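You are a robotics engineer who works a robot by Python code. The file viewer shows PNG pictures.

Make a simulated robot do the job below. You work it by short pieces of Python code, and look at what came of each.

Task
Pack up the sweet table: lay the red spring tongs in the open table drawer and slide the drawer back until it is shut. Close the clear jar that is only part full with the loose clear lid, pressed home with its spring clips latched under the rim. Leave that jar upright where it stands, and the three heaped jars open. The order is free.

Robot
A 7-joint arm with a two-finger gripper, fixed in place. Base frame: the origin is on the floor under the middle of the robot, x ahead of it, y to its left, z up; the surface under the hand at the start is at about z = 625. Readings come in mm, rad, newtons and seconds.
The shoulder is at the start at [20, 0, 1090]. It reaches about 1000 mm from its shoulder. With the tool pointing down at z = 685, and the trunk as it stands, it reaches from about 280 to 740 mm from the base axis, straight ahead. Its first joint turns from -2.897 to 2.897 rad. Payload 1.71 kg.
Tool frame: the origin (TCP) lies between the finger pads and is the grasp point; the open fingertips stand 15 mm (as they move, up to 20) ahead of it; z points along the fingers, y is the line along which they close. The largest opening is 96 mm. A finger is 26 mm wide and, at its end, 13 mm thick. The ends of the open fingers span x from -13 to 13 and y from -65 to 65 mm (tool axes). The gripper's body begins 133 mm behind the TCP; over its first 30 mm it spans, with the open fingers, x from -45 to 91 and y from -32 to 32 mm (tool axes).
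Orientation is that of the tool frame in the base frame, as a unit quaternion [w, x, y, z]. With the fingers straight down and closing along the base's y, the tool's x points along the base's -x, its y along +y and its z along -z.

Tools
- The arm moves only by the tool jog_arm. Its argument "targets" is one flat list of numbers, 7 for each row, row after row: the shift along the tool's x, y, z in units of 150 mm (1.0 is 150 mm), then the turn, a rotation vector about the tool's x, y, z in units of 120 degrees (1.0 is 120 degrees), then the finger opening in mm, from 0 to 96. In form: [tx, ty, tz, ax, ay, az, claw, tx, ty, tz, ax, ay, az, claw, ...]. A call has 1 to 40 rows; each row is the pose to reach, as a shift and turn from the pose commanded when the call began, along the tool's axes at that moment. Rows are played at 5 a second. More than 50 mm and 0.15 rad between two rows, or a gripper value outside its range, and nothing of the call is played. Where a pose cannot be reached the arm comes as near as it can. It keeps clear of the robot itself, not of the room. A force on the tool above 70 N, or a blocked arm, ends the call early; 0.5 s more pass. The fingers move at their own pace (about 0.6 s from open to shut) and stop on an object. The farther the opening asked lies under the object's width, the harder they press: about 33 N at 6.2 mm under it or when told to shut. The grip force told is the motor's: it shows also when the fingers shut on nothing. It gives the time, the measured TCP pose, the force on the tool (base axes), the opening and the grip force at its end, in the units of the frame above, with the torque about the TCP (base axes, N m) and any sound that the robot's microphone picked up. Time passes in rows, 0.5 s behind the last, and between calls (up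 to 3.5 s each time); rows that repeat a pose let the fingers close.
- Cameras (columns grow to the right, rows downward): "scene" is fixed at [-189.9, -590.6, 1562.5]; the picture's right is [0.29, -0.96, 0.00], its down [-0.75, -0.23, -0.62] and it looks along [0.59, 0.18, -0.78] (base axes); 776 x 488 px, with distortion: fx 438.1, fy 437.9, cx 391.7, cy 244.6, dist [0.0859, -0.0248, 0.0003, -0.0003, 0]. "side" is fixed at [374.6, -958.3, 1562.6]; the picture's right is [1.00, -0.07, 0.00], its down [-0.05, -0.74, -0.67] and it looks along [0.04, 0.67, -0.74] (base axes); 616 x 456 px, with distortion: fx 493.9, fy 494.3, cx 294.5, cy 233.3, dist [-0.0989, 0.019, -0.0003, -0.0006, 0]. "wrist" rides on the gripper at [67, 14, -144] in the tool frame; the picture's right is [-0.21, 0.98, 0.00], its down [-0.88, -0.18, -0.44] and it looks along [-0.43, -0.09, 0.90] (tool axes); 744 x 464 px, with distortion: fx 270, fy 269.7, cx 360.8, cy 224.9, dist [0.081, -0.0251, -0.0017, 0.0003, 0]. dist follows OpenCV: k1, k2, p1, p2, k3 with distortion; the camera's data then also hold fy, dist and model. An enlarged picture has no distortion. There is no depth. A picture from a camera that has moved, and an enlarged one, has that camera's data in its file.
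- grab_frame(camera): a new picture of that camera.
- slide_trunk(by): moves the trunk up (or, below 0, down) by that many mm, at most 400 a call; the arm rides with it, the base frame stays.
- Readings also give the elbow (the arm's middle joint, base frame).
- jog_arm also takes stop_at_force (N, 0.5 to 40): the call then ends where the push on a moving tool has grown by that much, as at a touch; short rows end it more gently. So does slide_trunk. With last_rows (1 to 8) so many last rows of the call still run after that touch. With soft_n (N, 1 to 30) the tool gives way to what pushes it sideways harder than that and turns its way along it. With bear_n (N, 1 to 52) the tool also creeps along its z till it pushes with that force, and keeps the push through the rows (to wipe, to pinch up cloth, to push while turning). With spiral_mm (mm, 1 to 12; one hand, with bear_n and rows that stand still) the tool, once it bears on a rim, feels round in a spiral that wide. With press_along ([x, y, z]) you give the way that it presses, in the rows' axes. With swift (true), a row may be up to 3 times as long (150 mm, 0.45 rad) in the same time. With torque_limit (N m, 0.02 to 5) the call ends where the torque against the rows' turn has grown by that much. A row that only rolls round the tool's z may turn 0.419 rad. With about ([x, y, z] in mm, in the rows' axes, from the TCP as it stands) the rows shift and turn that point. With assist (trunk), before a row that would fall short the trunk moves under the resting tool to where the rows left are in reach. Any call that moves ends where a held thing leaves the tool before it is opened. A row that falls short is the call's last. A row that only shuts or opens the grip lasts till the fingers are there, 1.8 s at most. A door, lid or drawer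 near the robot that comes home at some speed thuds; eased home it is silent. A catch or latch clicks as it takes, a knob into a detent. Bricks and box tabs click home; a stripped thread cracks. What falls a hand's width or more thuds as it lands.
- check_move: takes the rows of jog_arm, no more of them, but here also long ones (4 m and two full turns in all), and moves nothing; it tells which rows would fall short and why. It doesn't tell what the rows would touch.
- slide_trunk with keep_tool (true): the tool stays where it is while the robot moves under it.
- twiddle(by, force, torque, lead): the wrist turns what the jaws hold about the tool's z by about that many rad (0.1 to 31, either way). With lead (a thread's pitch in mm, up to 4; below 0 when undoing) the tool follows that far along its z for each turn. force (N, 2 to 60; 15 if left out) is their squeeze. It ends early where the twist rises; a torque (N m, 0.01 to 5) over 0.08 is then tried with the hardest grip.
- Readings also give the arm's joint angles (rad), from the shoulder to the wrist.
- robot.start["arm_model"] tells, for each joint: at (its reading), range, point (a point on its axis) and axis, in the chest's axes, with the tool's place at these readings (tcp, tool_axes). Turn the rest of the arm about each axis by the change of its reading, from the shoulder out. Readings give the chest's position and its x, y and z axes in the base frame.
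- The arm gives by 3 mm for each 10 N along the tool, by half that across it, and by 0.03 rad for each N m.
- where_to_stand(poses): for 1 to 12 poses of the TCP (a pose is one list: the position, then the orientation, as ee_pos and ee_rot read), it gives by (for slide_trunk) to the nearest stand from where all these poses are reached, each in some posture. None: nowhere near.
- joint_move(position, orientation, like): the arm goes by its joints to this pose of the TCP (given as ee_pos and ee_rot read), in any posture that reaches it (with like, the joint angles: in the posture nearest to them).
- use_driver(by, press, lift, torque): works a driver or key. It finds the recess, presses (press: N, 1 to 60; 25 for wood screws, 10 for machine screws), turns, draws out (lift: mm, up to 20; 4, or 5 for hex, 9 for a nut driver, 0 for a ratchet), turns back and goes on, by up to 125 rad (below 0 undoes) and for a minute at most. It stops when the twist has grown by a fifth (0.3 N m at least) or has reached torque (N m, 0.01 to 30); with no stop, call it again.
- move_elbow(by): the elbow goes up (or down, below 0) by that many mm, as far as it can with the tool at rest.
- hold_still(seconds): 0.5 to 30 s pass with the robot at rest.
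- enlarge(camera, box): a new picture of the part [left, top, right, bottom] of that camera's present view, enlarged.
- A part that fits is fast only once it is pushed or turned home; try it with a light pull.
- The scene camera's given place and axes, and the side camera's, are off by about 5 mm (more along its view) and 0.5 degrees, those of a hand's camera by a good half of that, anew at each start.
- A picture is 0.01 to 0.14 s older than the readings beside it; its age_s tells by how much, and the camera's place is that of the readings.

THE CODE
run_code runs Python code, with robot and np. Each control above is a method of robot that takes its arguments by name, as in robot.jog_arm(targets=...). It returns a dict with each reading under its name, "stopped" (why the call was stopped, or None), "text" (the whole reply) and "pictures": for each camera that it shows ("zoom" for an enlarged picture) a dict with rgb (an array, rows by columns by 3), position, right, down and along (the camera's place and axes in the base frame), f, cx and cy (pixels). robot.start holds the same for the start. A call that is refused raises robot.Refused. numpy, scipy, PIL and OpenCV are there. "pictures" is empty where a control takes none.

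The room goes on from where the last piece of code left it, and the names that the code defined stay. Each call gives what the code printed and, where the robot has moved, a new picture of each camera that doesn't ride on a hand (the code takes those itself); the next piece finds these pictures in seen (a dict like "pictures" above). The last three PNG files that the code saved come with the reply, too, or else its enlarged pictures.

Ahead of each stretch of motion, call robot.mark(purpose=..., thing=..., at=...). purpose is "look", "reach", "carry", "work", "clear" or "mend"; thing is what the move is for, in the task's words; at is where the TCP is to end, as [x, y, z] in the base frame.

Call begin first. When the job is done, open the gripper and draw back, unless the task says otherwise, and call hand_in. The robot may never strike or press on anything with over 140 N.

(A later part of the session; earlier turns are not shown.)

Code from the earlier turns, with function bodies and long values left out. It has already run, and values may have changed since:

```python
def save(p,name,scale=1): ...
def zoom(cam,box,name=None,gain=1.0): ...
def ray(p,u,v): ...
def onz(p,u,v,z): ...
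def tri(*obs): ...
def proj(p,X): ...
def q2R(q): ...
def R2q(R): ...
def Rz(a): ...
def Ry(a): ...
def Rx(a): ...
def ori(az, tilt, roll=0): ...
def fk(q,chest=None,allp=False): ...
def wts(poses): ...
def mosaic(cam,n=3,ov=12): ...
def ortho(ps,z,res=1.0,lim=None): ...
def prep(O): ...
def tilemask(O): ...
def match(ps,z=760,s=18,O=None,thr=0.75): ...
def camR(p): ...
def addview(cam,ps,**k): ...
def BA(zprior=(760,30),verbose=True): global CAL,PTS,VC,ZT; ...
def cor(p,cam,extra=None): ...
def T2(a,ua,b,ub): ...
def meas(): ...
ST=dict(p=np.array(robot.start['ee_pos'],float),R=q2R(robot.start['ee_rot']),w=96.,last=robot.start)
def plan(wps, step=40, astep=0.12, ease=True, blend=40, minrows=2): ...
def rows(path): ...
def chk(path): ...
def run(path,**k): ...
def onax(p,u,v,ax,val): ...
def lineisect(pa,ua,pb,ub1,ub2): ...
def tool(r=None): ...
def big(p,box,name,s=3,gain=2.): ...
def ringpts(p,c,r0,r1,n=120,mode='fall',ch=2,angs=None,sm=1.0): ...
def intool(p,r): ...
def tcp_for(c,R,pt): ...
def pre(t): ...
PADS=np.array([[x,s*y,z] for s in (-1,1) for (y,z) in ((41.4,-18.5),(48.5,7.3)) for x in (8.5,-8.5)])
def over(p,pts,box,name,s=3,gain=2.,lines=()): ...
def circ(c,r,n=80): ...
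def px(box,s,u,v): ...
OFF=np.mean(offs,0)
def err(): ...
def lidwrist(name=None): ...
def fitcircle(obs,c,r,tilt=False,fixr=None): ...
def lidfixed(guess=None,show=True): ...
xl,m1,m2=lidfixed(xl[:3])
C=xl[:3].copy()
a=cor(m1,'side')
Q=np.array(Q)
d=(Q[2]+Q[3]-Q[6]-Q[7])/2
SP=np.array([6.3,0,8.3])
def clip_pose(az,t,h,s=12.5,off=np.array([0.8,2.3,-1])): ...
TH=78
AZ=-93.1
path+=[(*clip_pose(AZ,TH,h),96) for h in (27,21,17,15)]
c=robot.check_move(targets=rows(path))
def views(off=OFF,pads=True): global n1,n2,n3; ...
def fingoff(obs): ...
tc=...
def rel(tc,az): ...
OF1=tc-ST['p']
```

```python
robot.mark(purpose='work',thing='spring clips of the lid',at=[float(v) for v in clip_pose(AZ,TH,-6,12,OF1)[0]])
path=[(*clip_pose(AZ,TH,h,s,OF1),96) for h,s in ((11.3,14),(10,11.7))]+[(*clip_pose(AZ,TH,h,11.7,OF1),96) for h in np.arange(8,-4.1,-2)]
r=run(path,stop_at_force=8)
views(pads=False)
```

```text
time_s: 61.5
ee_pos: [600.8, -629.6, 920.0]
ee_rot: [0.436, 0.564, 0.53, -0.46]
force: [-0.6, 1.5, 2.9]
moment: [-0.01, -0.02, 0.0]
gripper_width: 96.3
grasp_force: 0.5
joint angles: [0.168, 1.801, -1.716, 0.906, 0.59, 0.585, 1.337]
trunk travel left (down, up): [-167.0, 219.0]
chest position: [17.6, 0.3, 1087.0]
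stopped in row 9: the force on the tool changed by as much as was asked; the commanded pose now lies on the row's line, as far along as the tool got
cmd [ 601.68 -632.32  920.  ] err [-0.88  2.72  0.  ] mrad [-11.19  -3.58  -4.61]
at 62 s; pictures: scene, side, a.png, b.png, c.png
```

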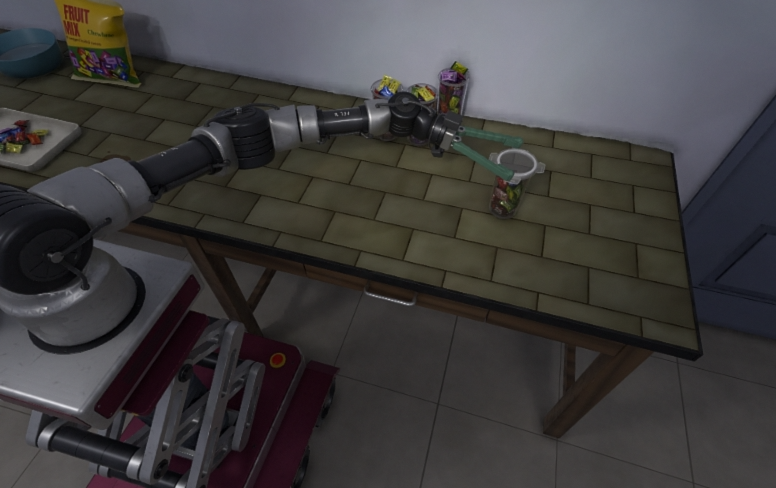

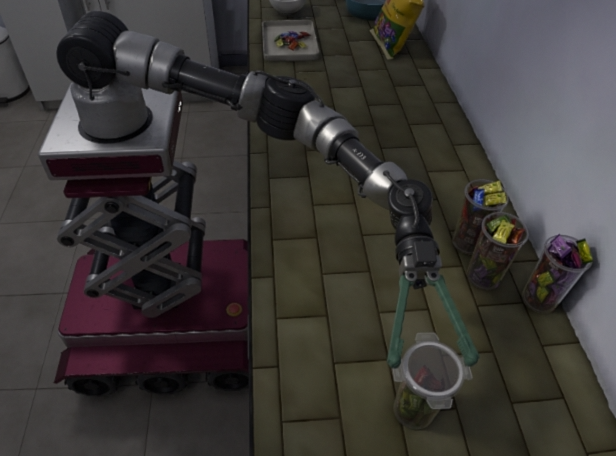

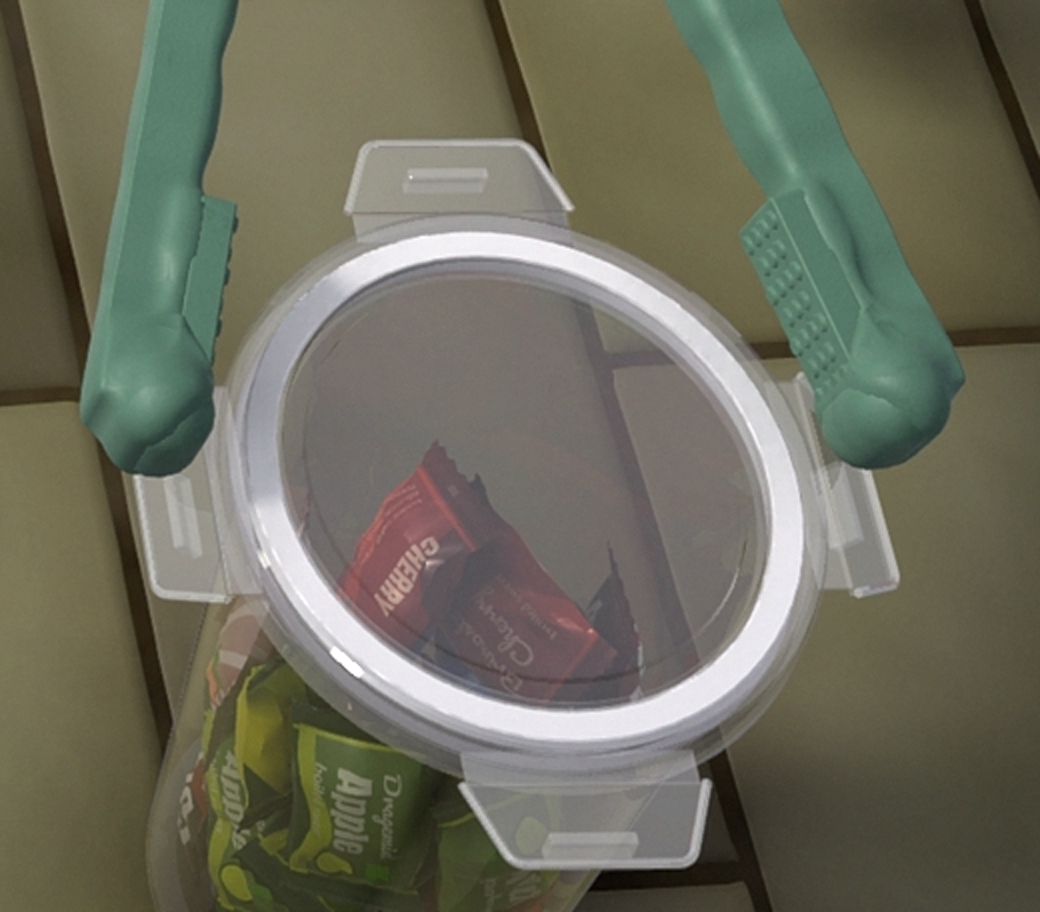

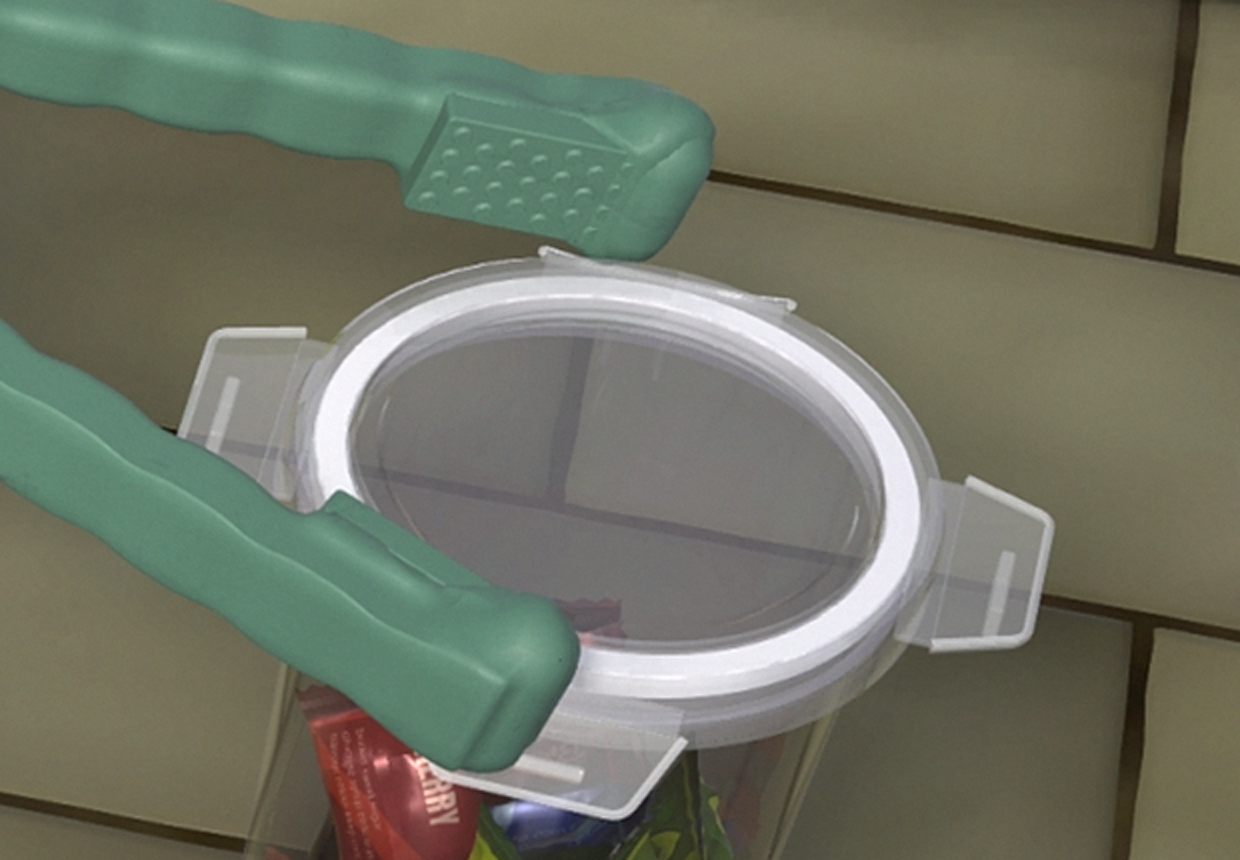

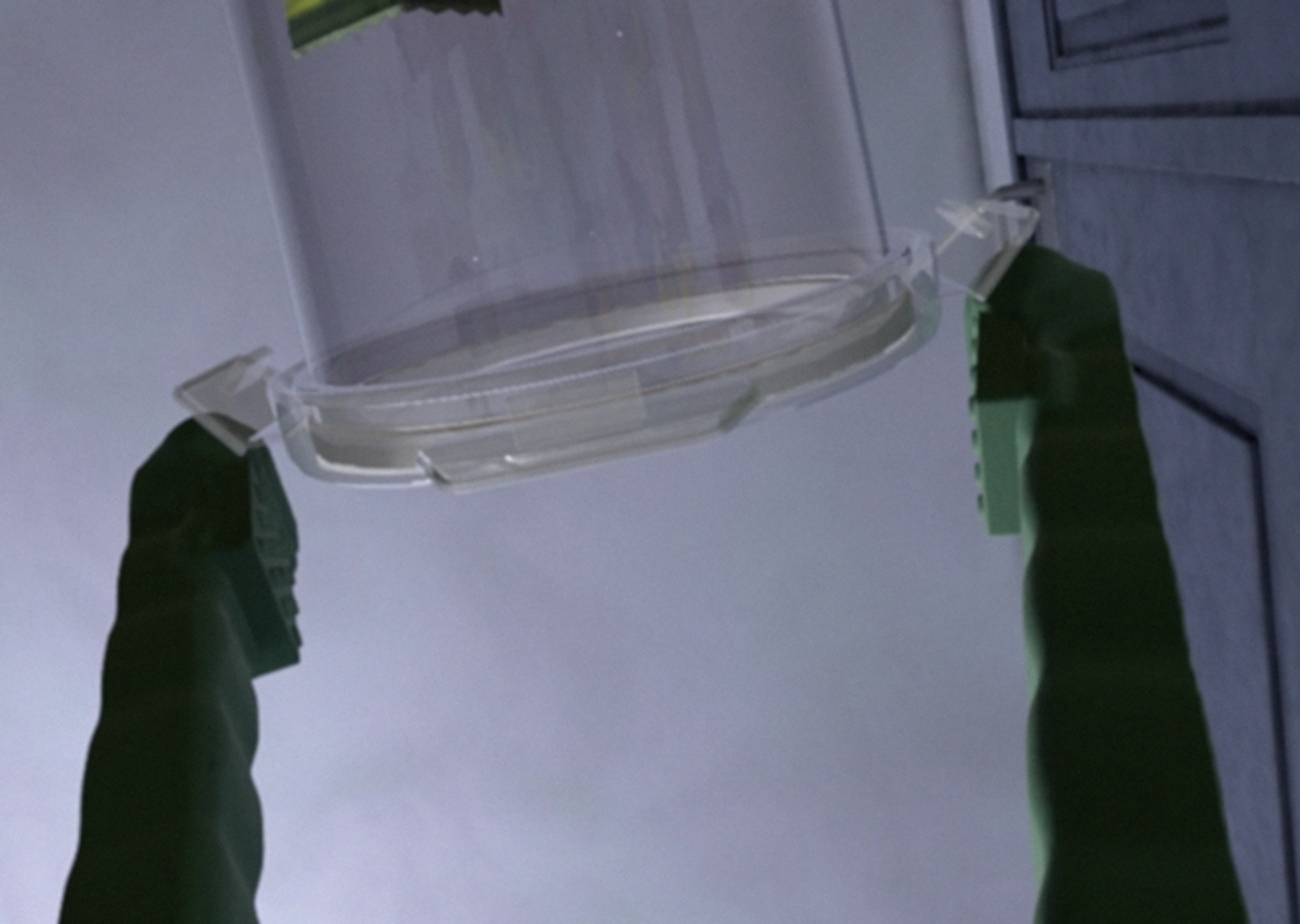

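```python
def tips(name='a.png'):
    global t1,t2
    t1=zoom('wrist',[255,185,335,245]);t2=zoom('wrist',[405,145,485,205])
    A=np.hstack([np.rot90(t2['rgb'][:,60:680],2),np.rot90(t1['rgb'][:,60:680],2)]);save(np.clip(A*2.3,0,255).astype(np.uint8),name,1.4)
tips()
tc=fingoff((((777,200),(449,115),[-8.5,41.5,-18.5]),((741,233),(404,205),[8.5,41.5,-18.5]),((237,203),(339,490),[-8.5,-41.5,-18.5])))
print(rel(tc,AZ),tc-ST['p'])
```

```text
[ 603.71 -624.79  915.87] [0.1, 0.1]
[ 602.71 -624.91  916.41] [0.3, 0.3]
[ 602.64 -625.33  916.6 ] [0.4, 0.4]
[-12.26   0.59   3.18] [ 1.34  7.31 -3.71]
at 62 s; pictures: a.png
```

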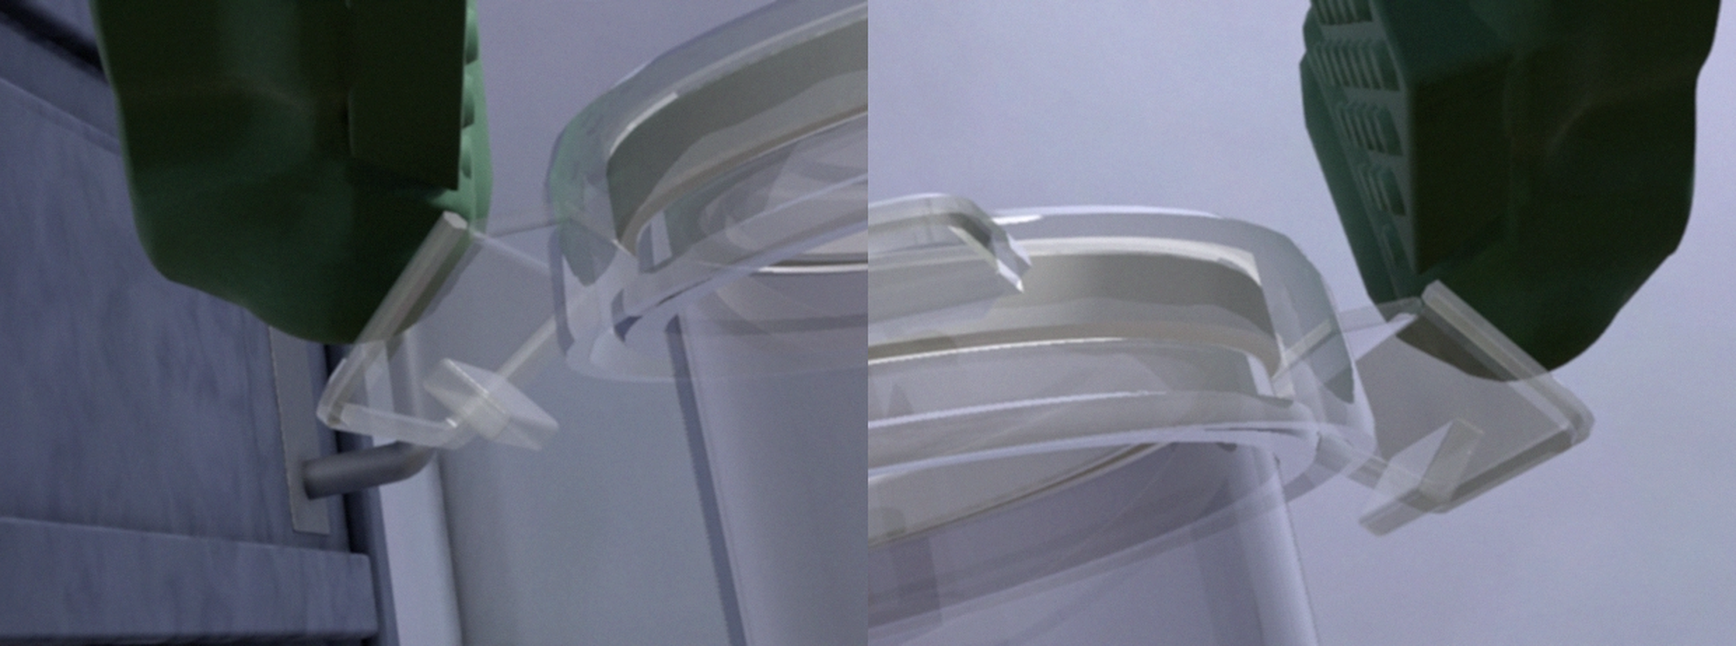

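```python
OF1=np.array([1.1,7.0,-3.9])
path=[(*clip_pose(AZ,TH,h,s,OF1),96) for h,s in ((6,12),(9,12.5),(10,15),(9,16.6))]+[(*clip_pose(AZ,TH,h,16.6,OF1),96) for h in np.arange(7,-9.1,-2)]
r=run(path,stop_at_force=9)
views(pads=False);tips('c.png')
```

```text
time_s: 64.2
ee_pos: [599.6, -624.6, 919.5]
ee_rot: [0.438, 0.564, 0.529, -0.459]
force: [1.0, -0.7, 2.8]
moment: [-0.07, -0.06, 0.05]
gripper_width: 96.3
grasp_force: 0.0
joint angles: [0.148, 1.801, -1.705, 0.93, 0.586, 0.576, 1.34]
trunk travel left (down, up): [-167.0, 219.0]
chest position: [17.8, 0.4, 1086.9]
stopped in row 11: the force on the tool changed by as much as was asked; the commanded pose now lies on the row's line, as far along as the tool got
cmd [ 601.57 -627.73  919.5 ] err [-1.97  3.13  0.  ] mrad [-13.3   -7.71  -3.05]
at 64 s; pictures: scene, side, a.png, b.png, c.png
```

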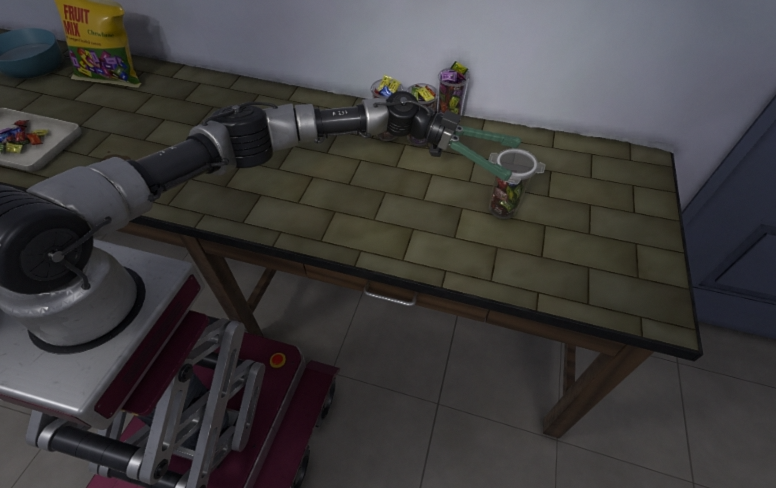

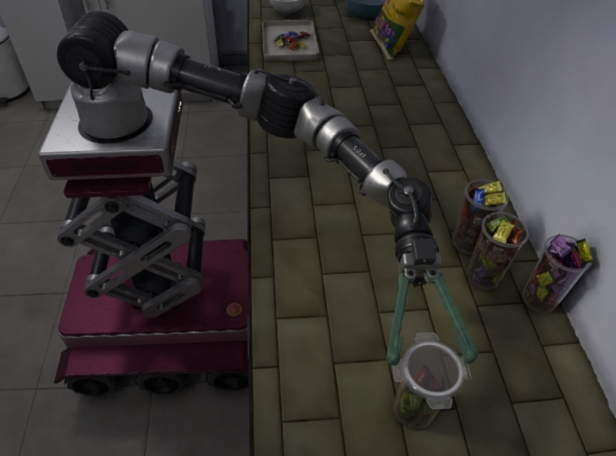

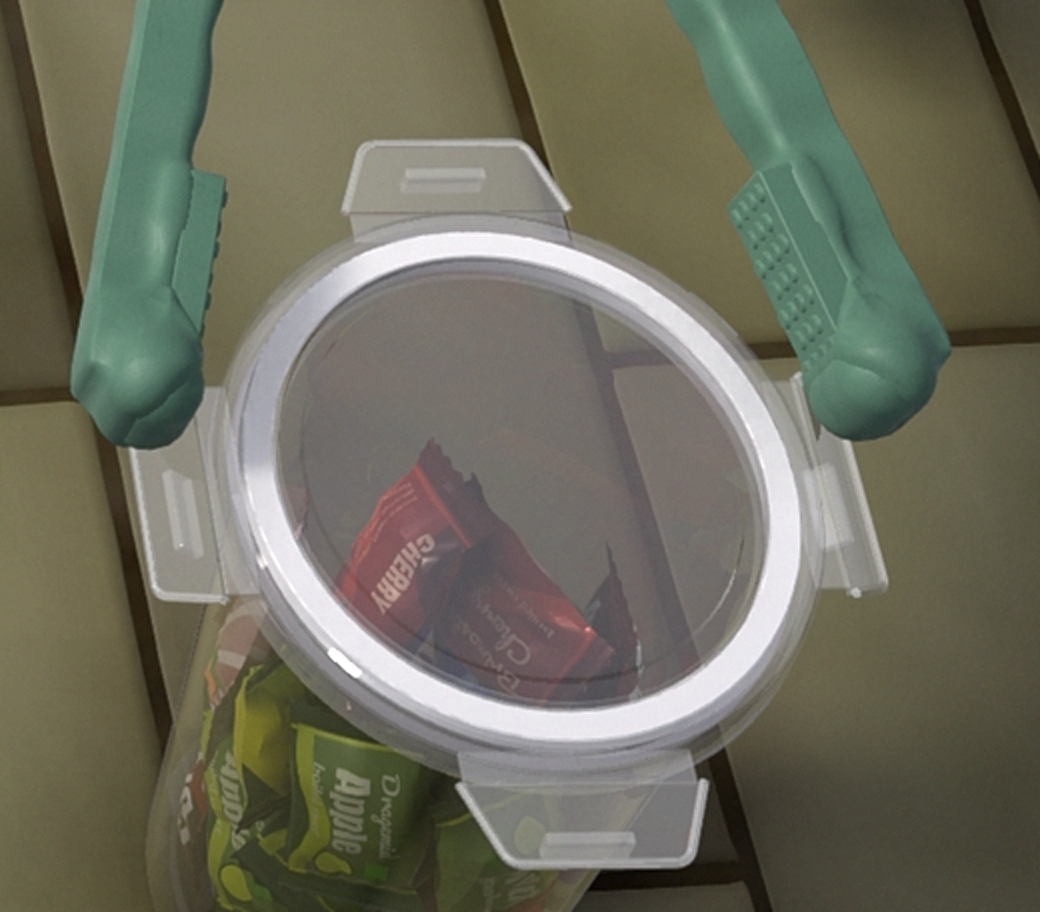

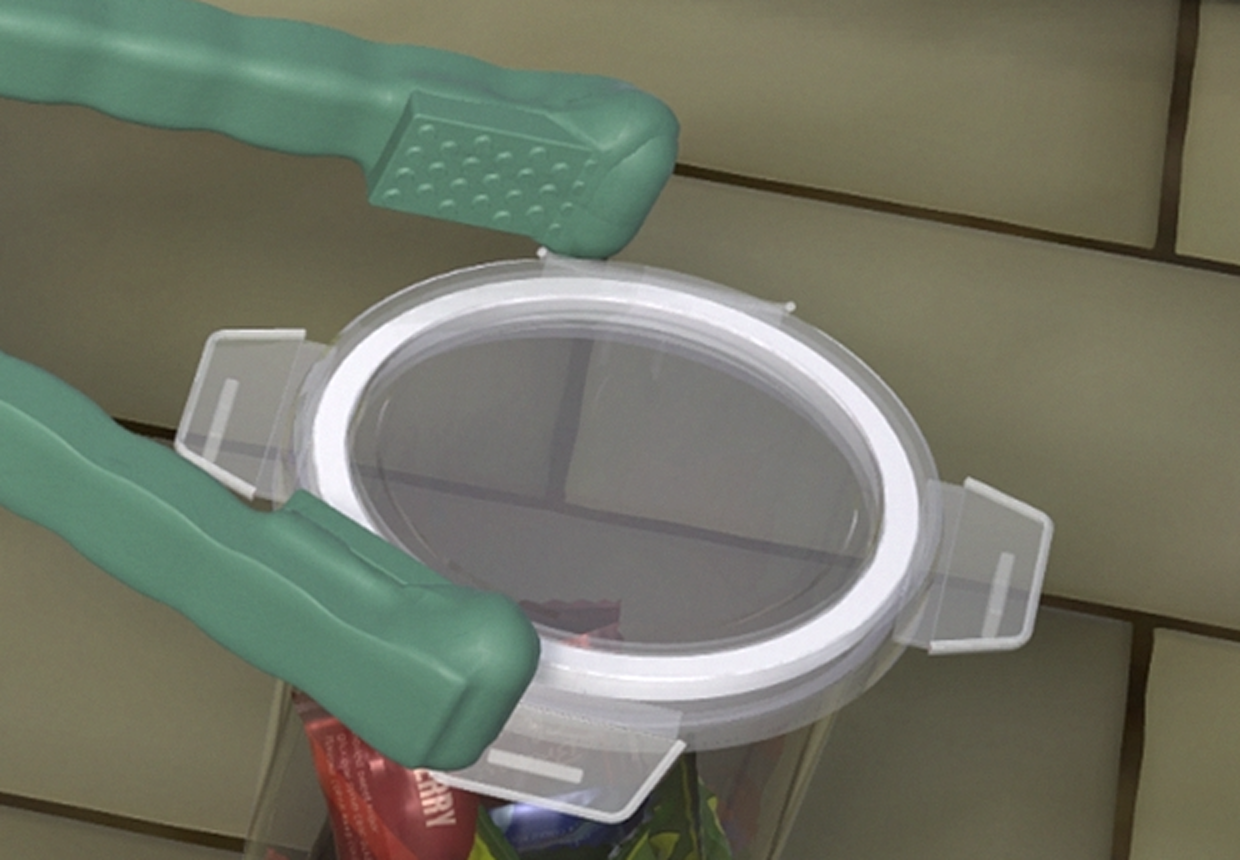

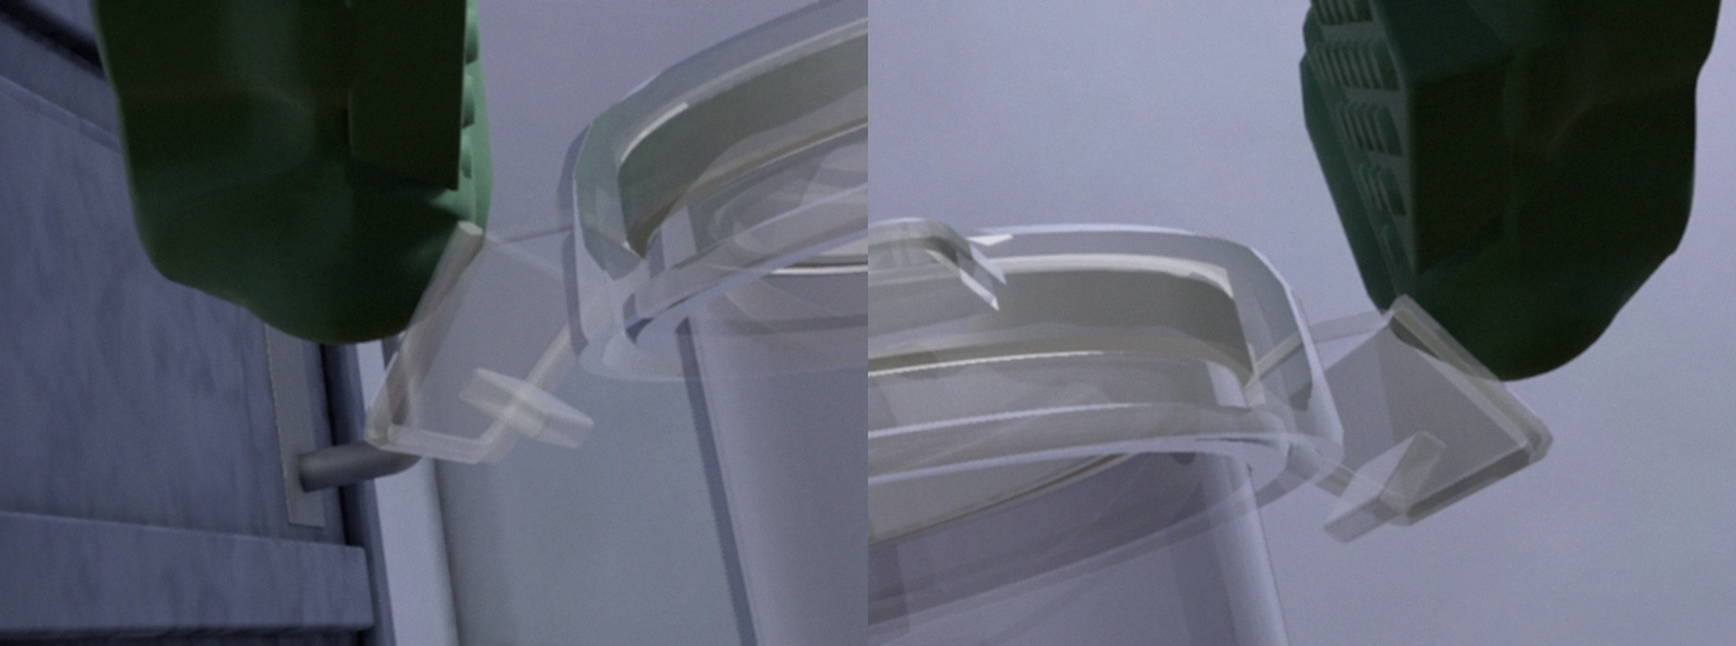

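```python
tc=fingoff((((762,174),(412,112),[-8.5,41.5,-18.5]),((728,207),(368,201),[8.5,41.5,-18.5]),((226,176),(303,491),[-8.5,-41.5,-18.5])))
print(rel(tc,AZ),tc-ST['p'])
p1=ST['p'].copy()
path=[(p1+[min(0.5,0.15*z),-min(0.8,0.1*z),-z],ST['R'],96) for z in np.arange(2,16.1,2)]
r=run(path,stop_at_force=19)
views(pads=False);tips('c.png')
```

```text
[ 603.07 -619.88  915.45] [0.1, 0.1]
[ 602.22 -619.98  916.05] [0.1, 0.1]
[ 602.02 -620.46  916.29] [0.7, 0.7]
[-17.11  -0.22   2.83] [ 0.87  7.62 -3.57]
time_s: 66.7
ee_pos: [601.7, -625.8, 919.6]
ee_rot: [0.435, 0.563, 0.53, -0.461]
force: [0.3, 1.8, 5.3]
moment: [0.0, 0.01, 0.01]
gripper_width: 96.5
grasp_force: 0.0
joint angles: [0.157, 1.801, -1.709, 0.913, 0.574, 0.586, 1.349]
trunk travel left (down, up): [-167.0, 219.0]
chest position: [17.4, 0.6, 1086.9]
stopped in row 8: the force on the tool changed by as much as was asked; the commanded pose now lies on the row's line, as far along as the tool got
cmd [ 601.57 -627.73  919.5 ] err [0.13 1.93 0.1 ] mrad [-12.01  -0.47  -5.32]
at 67 s; pictures: scene, side, a.png, b.png, c.png
```

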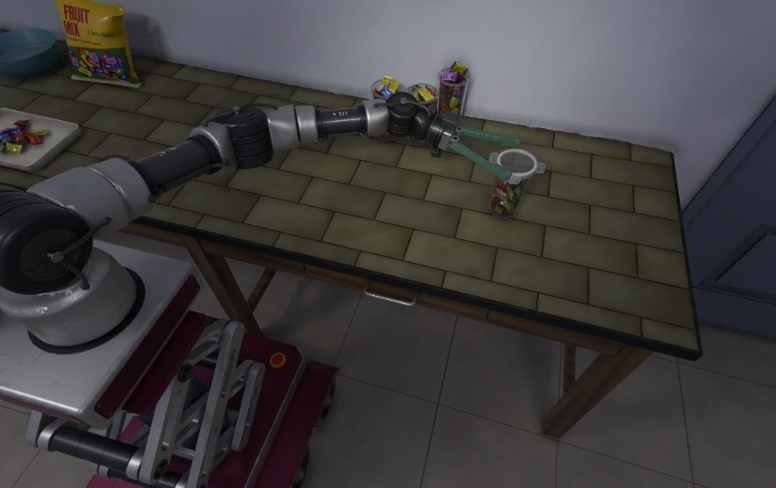

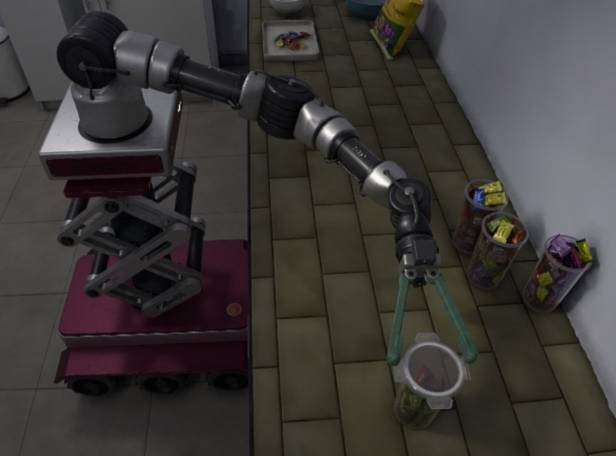

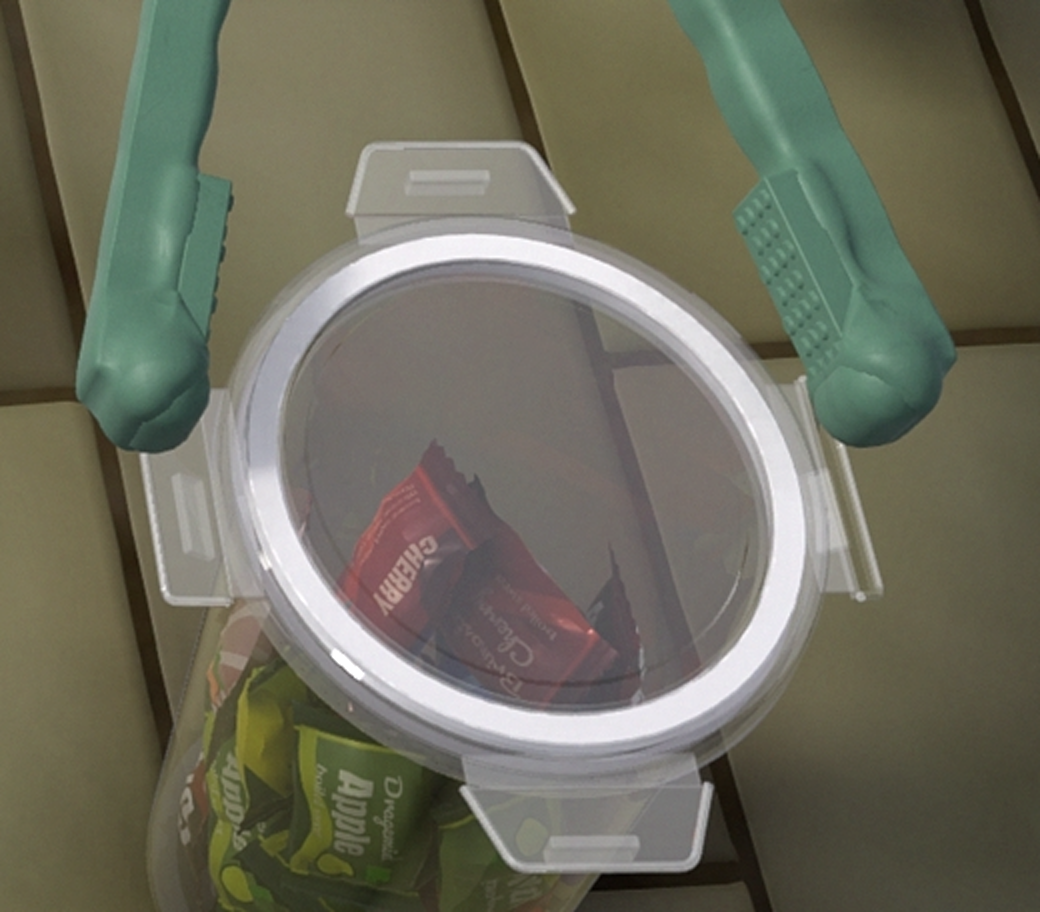

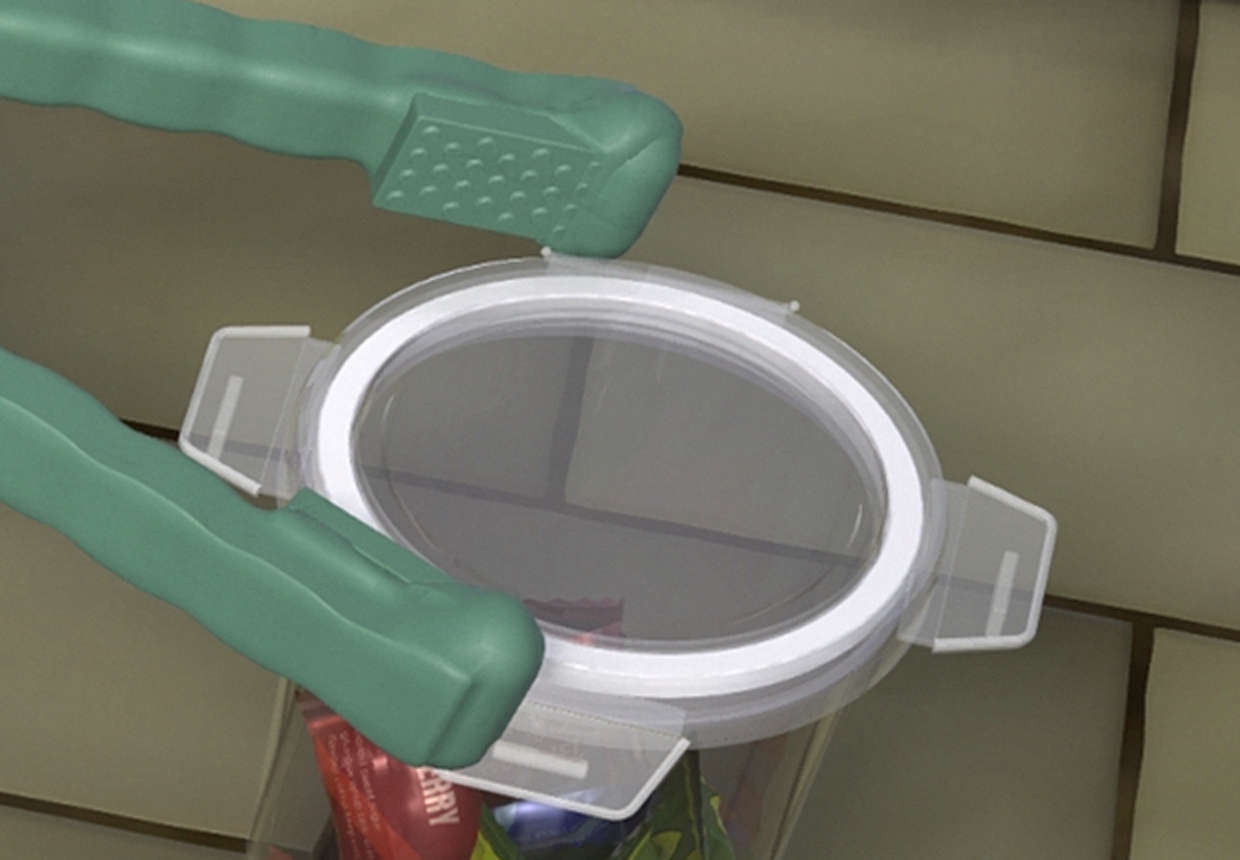

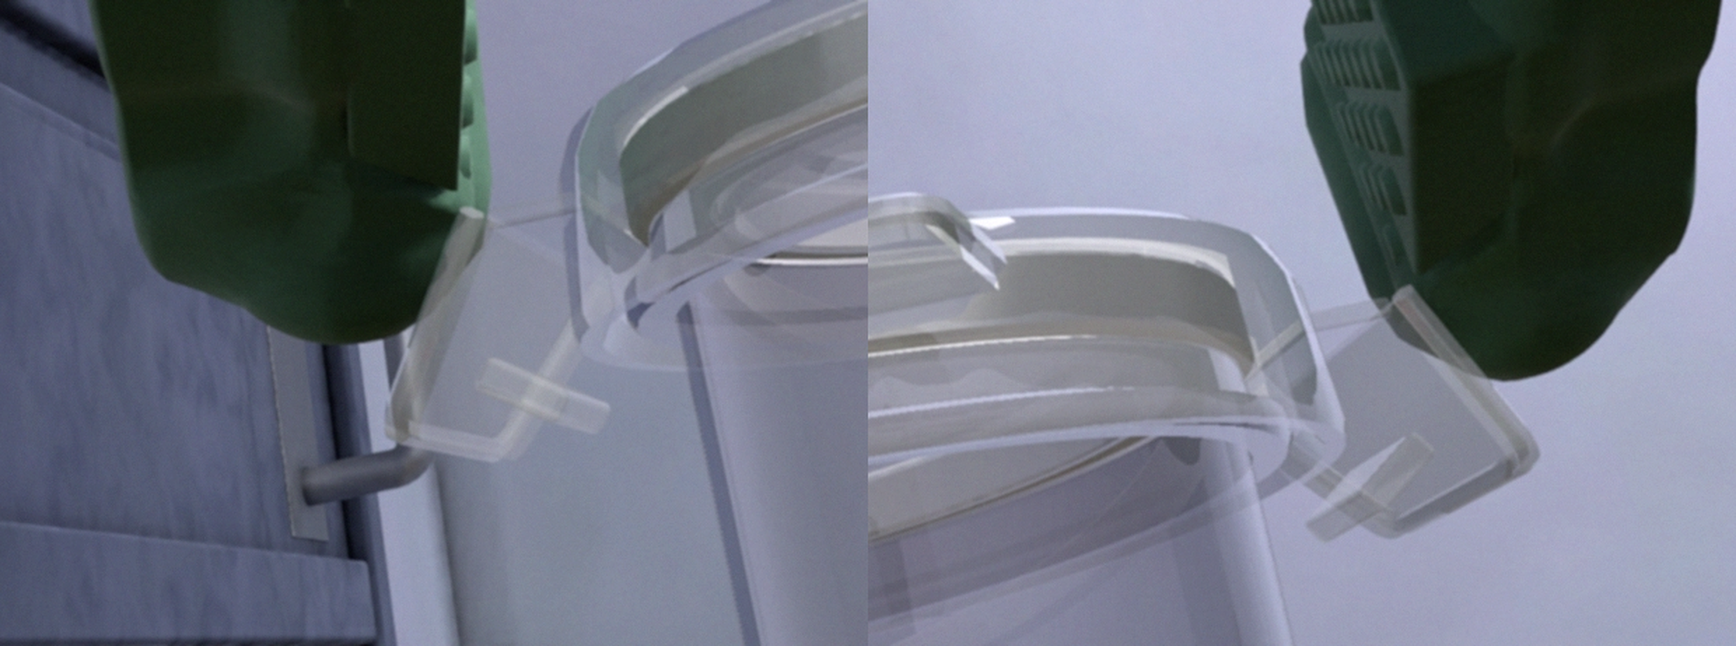

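```python
def brace(az,sg,roll,hB,off,w=96,s=12,rB=50.3,th=None):
    R=Rz(az)@Rx(-sg*roll)@ori(0,th or TH)
    B=np.array([C[0],C[1],905.3])+Rz(az)@[-s,-sg*rB,hB]
    return B-off-R@[6.3,-sg*(w+14.2)/2,8.3],R
OF1=np.array([1.2,7.2,-3.8])
robot.mark(purpose='work',thing='spring clips of the lid',at=[float(v) for v in brace(AZ,1,9,3,OF1)[0]])
p1=ST['p'].copy()
path=[(p1+[0,0,3],ST['R'],96),(p1+[0,0,7],ST['R'],96),(*brace(AZ,1,0,12,OF1,s=14,rB=52.5),96),(*brace(AZ,1,0,11,OF1),96),(*brace(AZ,1,0,8,OF1),96),(*brace(AZ,1,0.5,5,OF1),96)]
path+=[(*brace(AZ,1,ro,2.5,OF1),96) for ro in (1.5,3,4.5,5.7,6.6)]
r=run(path)
views(pads=False);tips('c.png')
```

```text
time_s: 69.2
ee_pos: [605.3, -631.9, 916.9]
ee_rot: [0.401, 0.537, 0.558, -0.489]
force: [0.4, 0.9, 12.0]
moment: [-0.04, 0.01, 0.03]
gripper_width: 96.5
grasp_force: 0.3
joint angles: [0.202, 1.792, -1.712, 0.81, 0.524, 0.658, 1.29]
trunk travel left (down, up): [-167.0, 219.0]
chest position: [17.5, 1.0, 1087.8]
cmd [ 606.55 -632.81  913.1 ] err [-1.25  0.91  3.8 ] mrad [-6.78  0.53 -0.85]
at 69 s; pictures: scene, side, a.png, b.png, c.png
```

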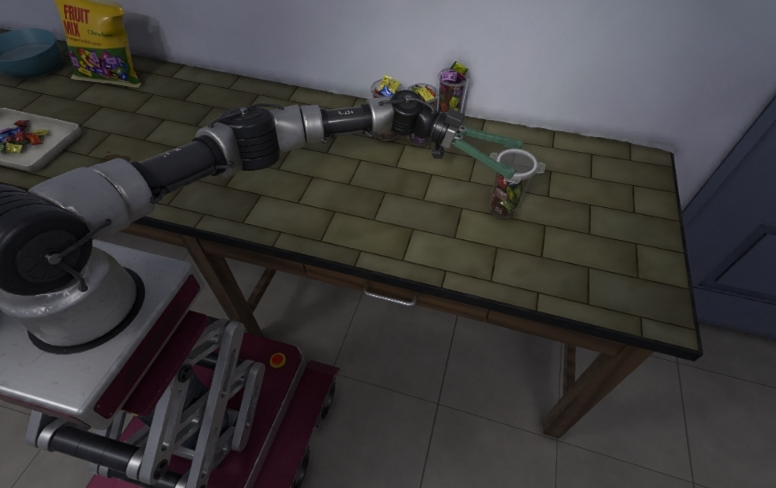

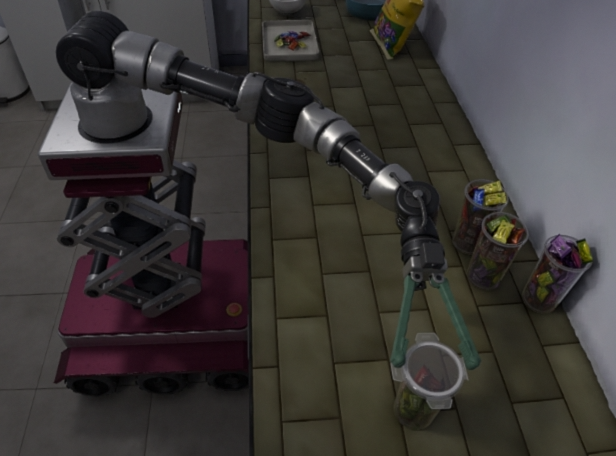

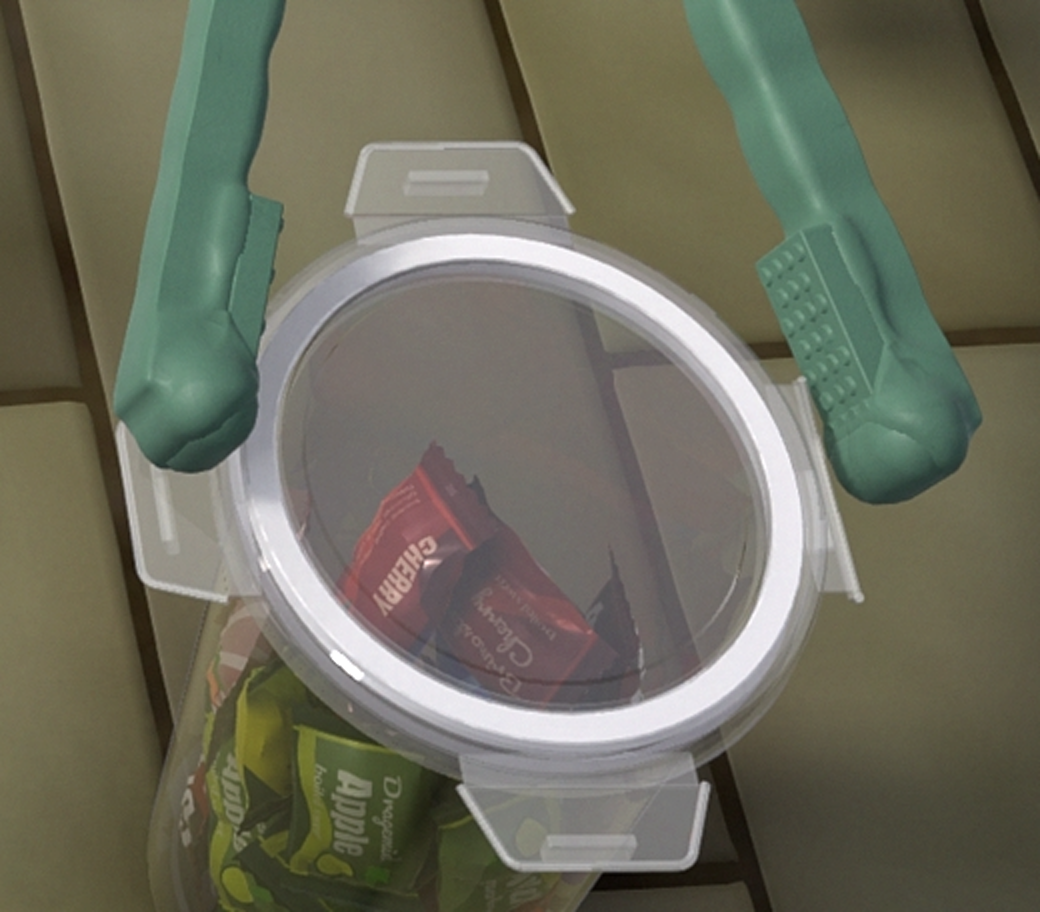

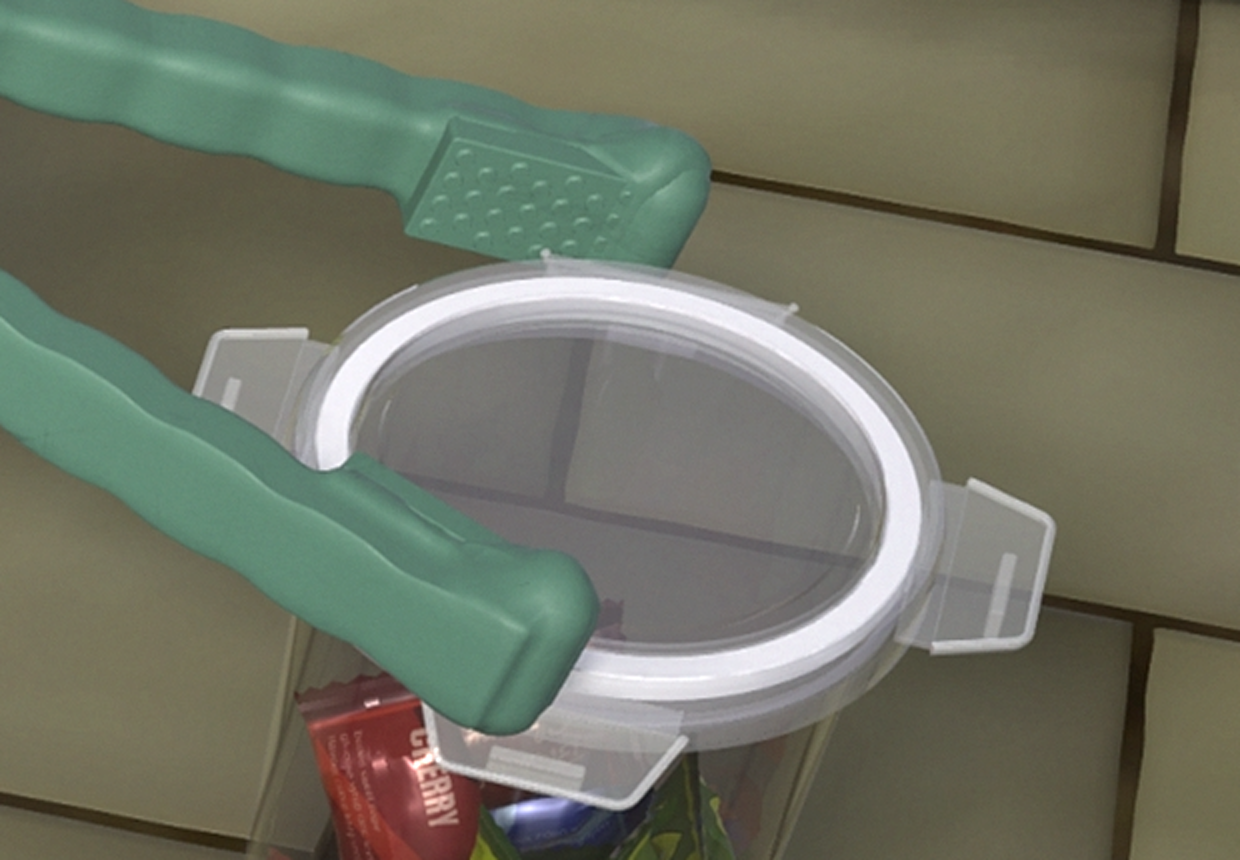

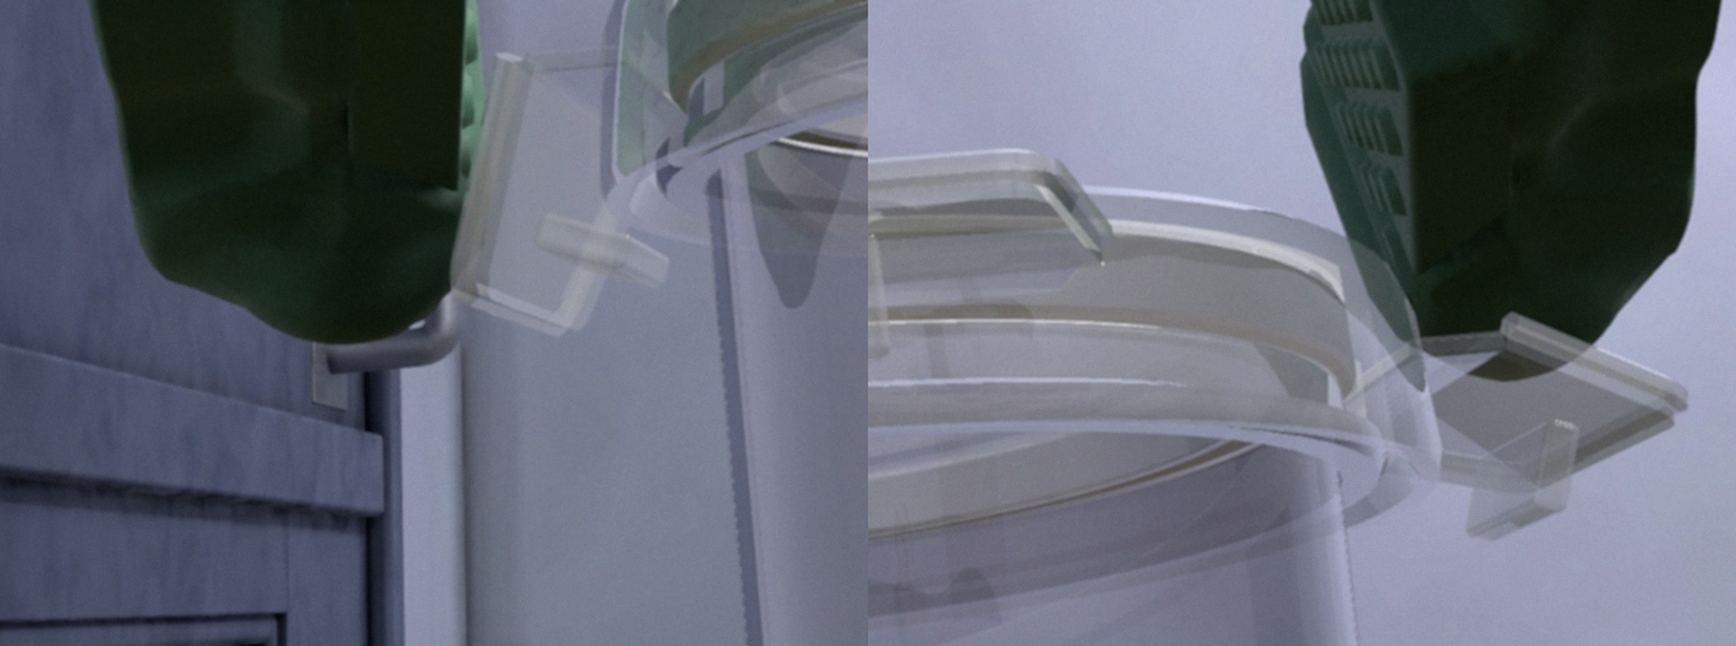

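```python
path=[(*brace(AZ,1,7.4,3,OF1,w=94.5),92),(*brace(AZ,1,8.1,3.5,OF1,w=93),89),(*brace(AZ,1,8.5,4,OF1,w=92),86)]
r=run(path)
views(pads=False);tips('c.png')
```

```text
time_s: 70.5
ee_pos: [604.2, -630.5, 916.3]
ee_rot: [0.392, 0.529, 0.564, -0.499]
force: [2.0, 1.8, 11.9]
moment: [-0.04, -0.06, 0.03]
gripper_width: 91.7
grasp_force: 19.7
joint angles: [0.204, 1.791, -1.71, 0.801, 0.511, 0.668, 1.267]
trunk travel left (down, up): [-167.0, 219.0]
chest position: [17.7, 1.1, 1087.8]
heard: click
cmd [ 604.59 -632.7   913.05] err [-0.39  2.2   3.25] mrad [-10.66   0.84  -2.01]
at 71 s; pictures: scene, side, a.png, b.png, c.png
```

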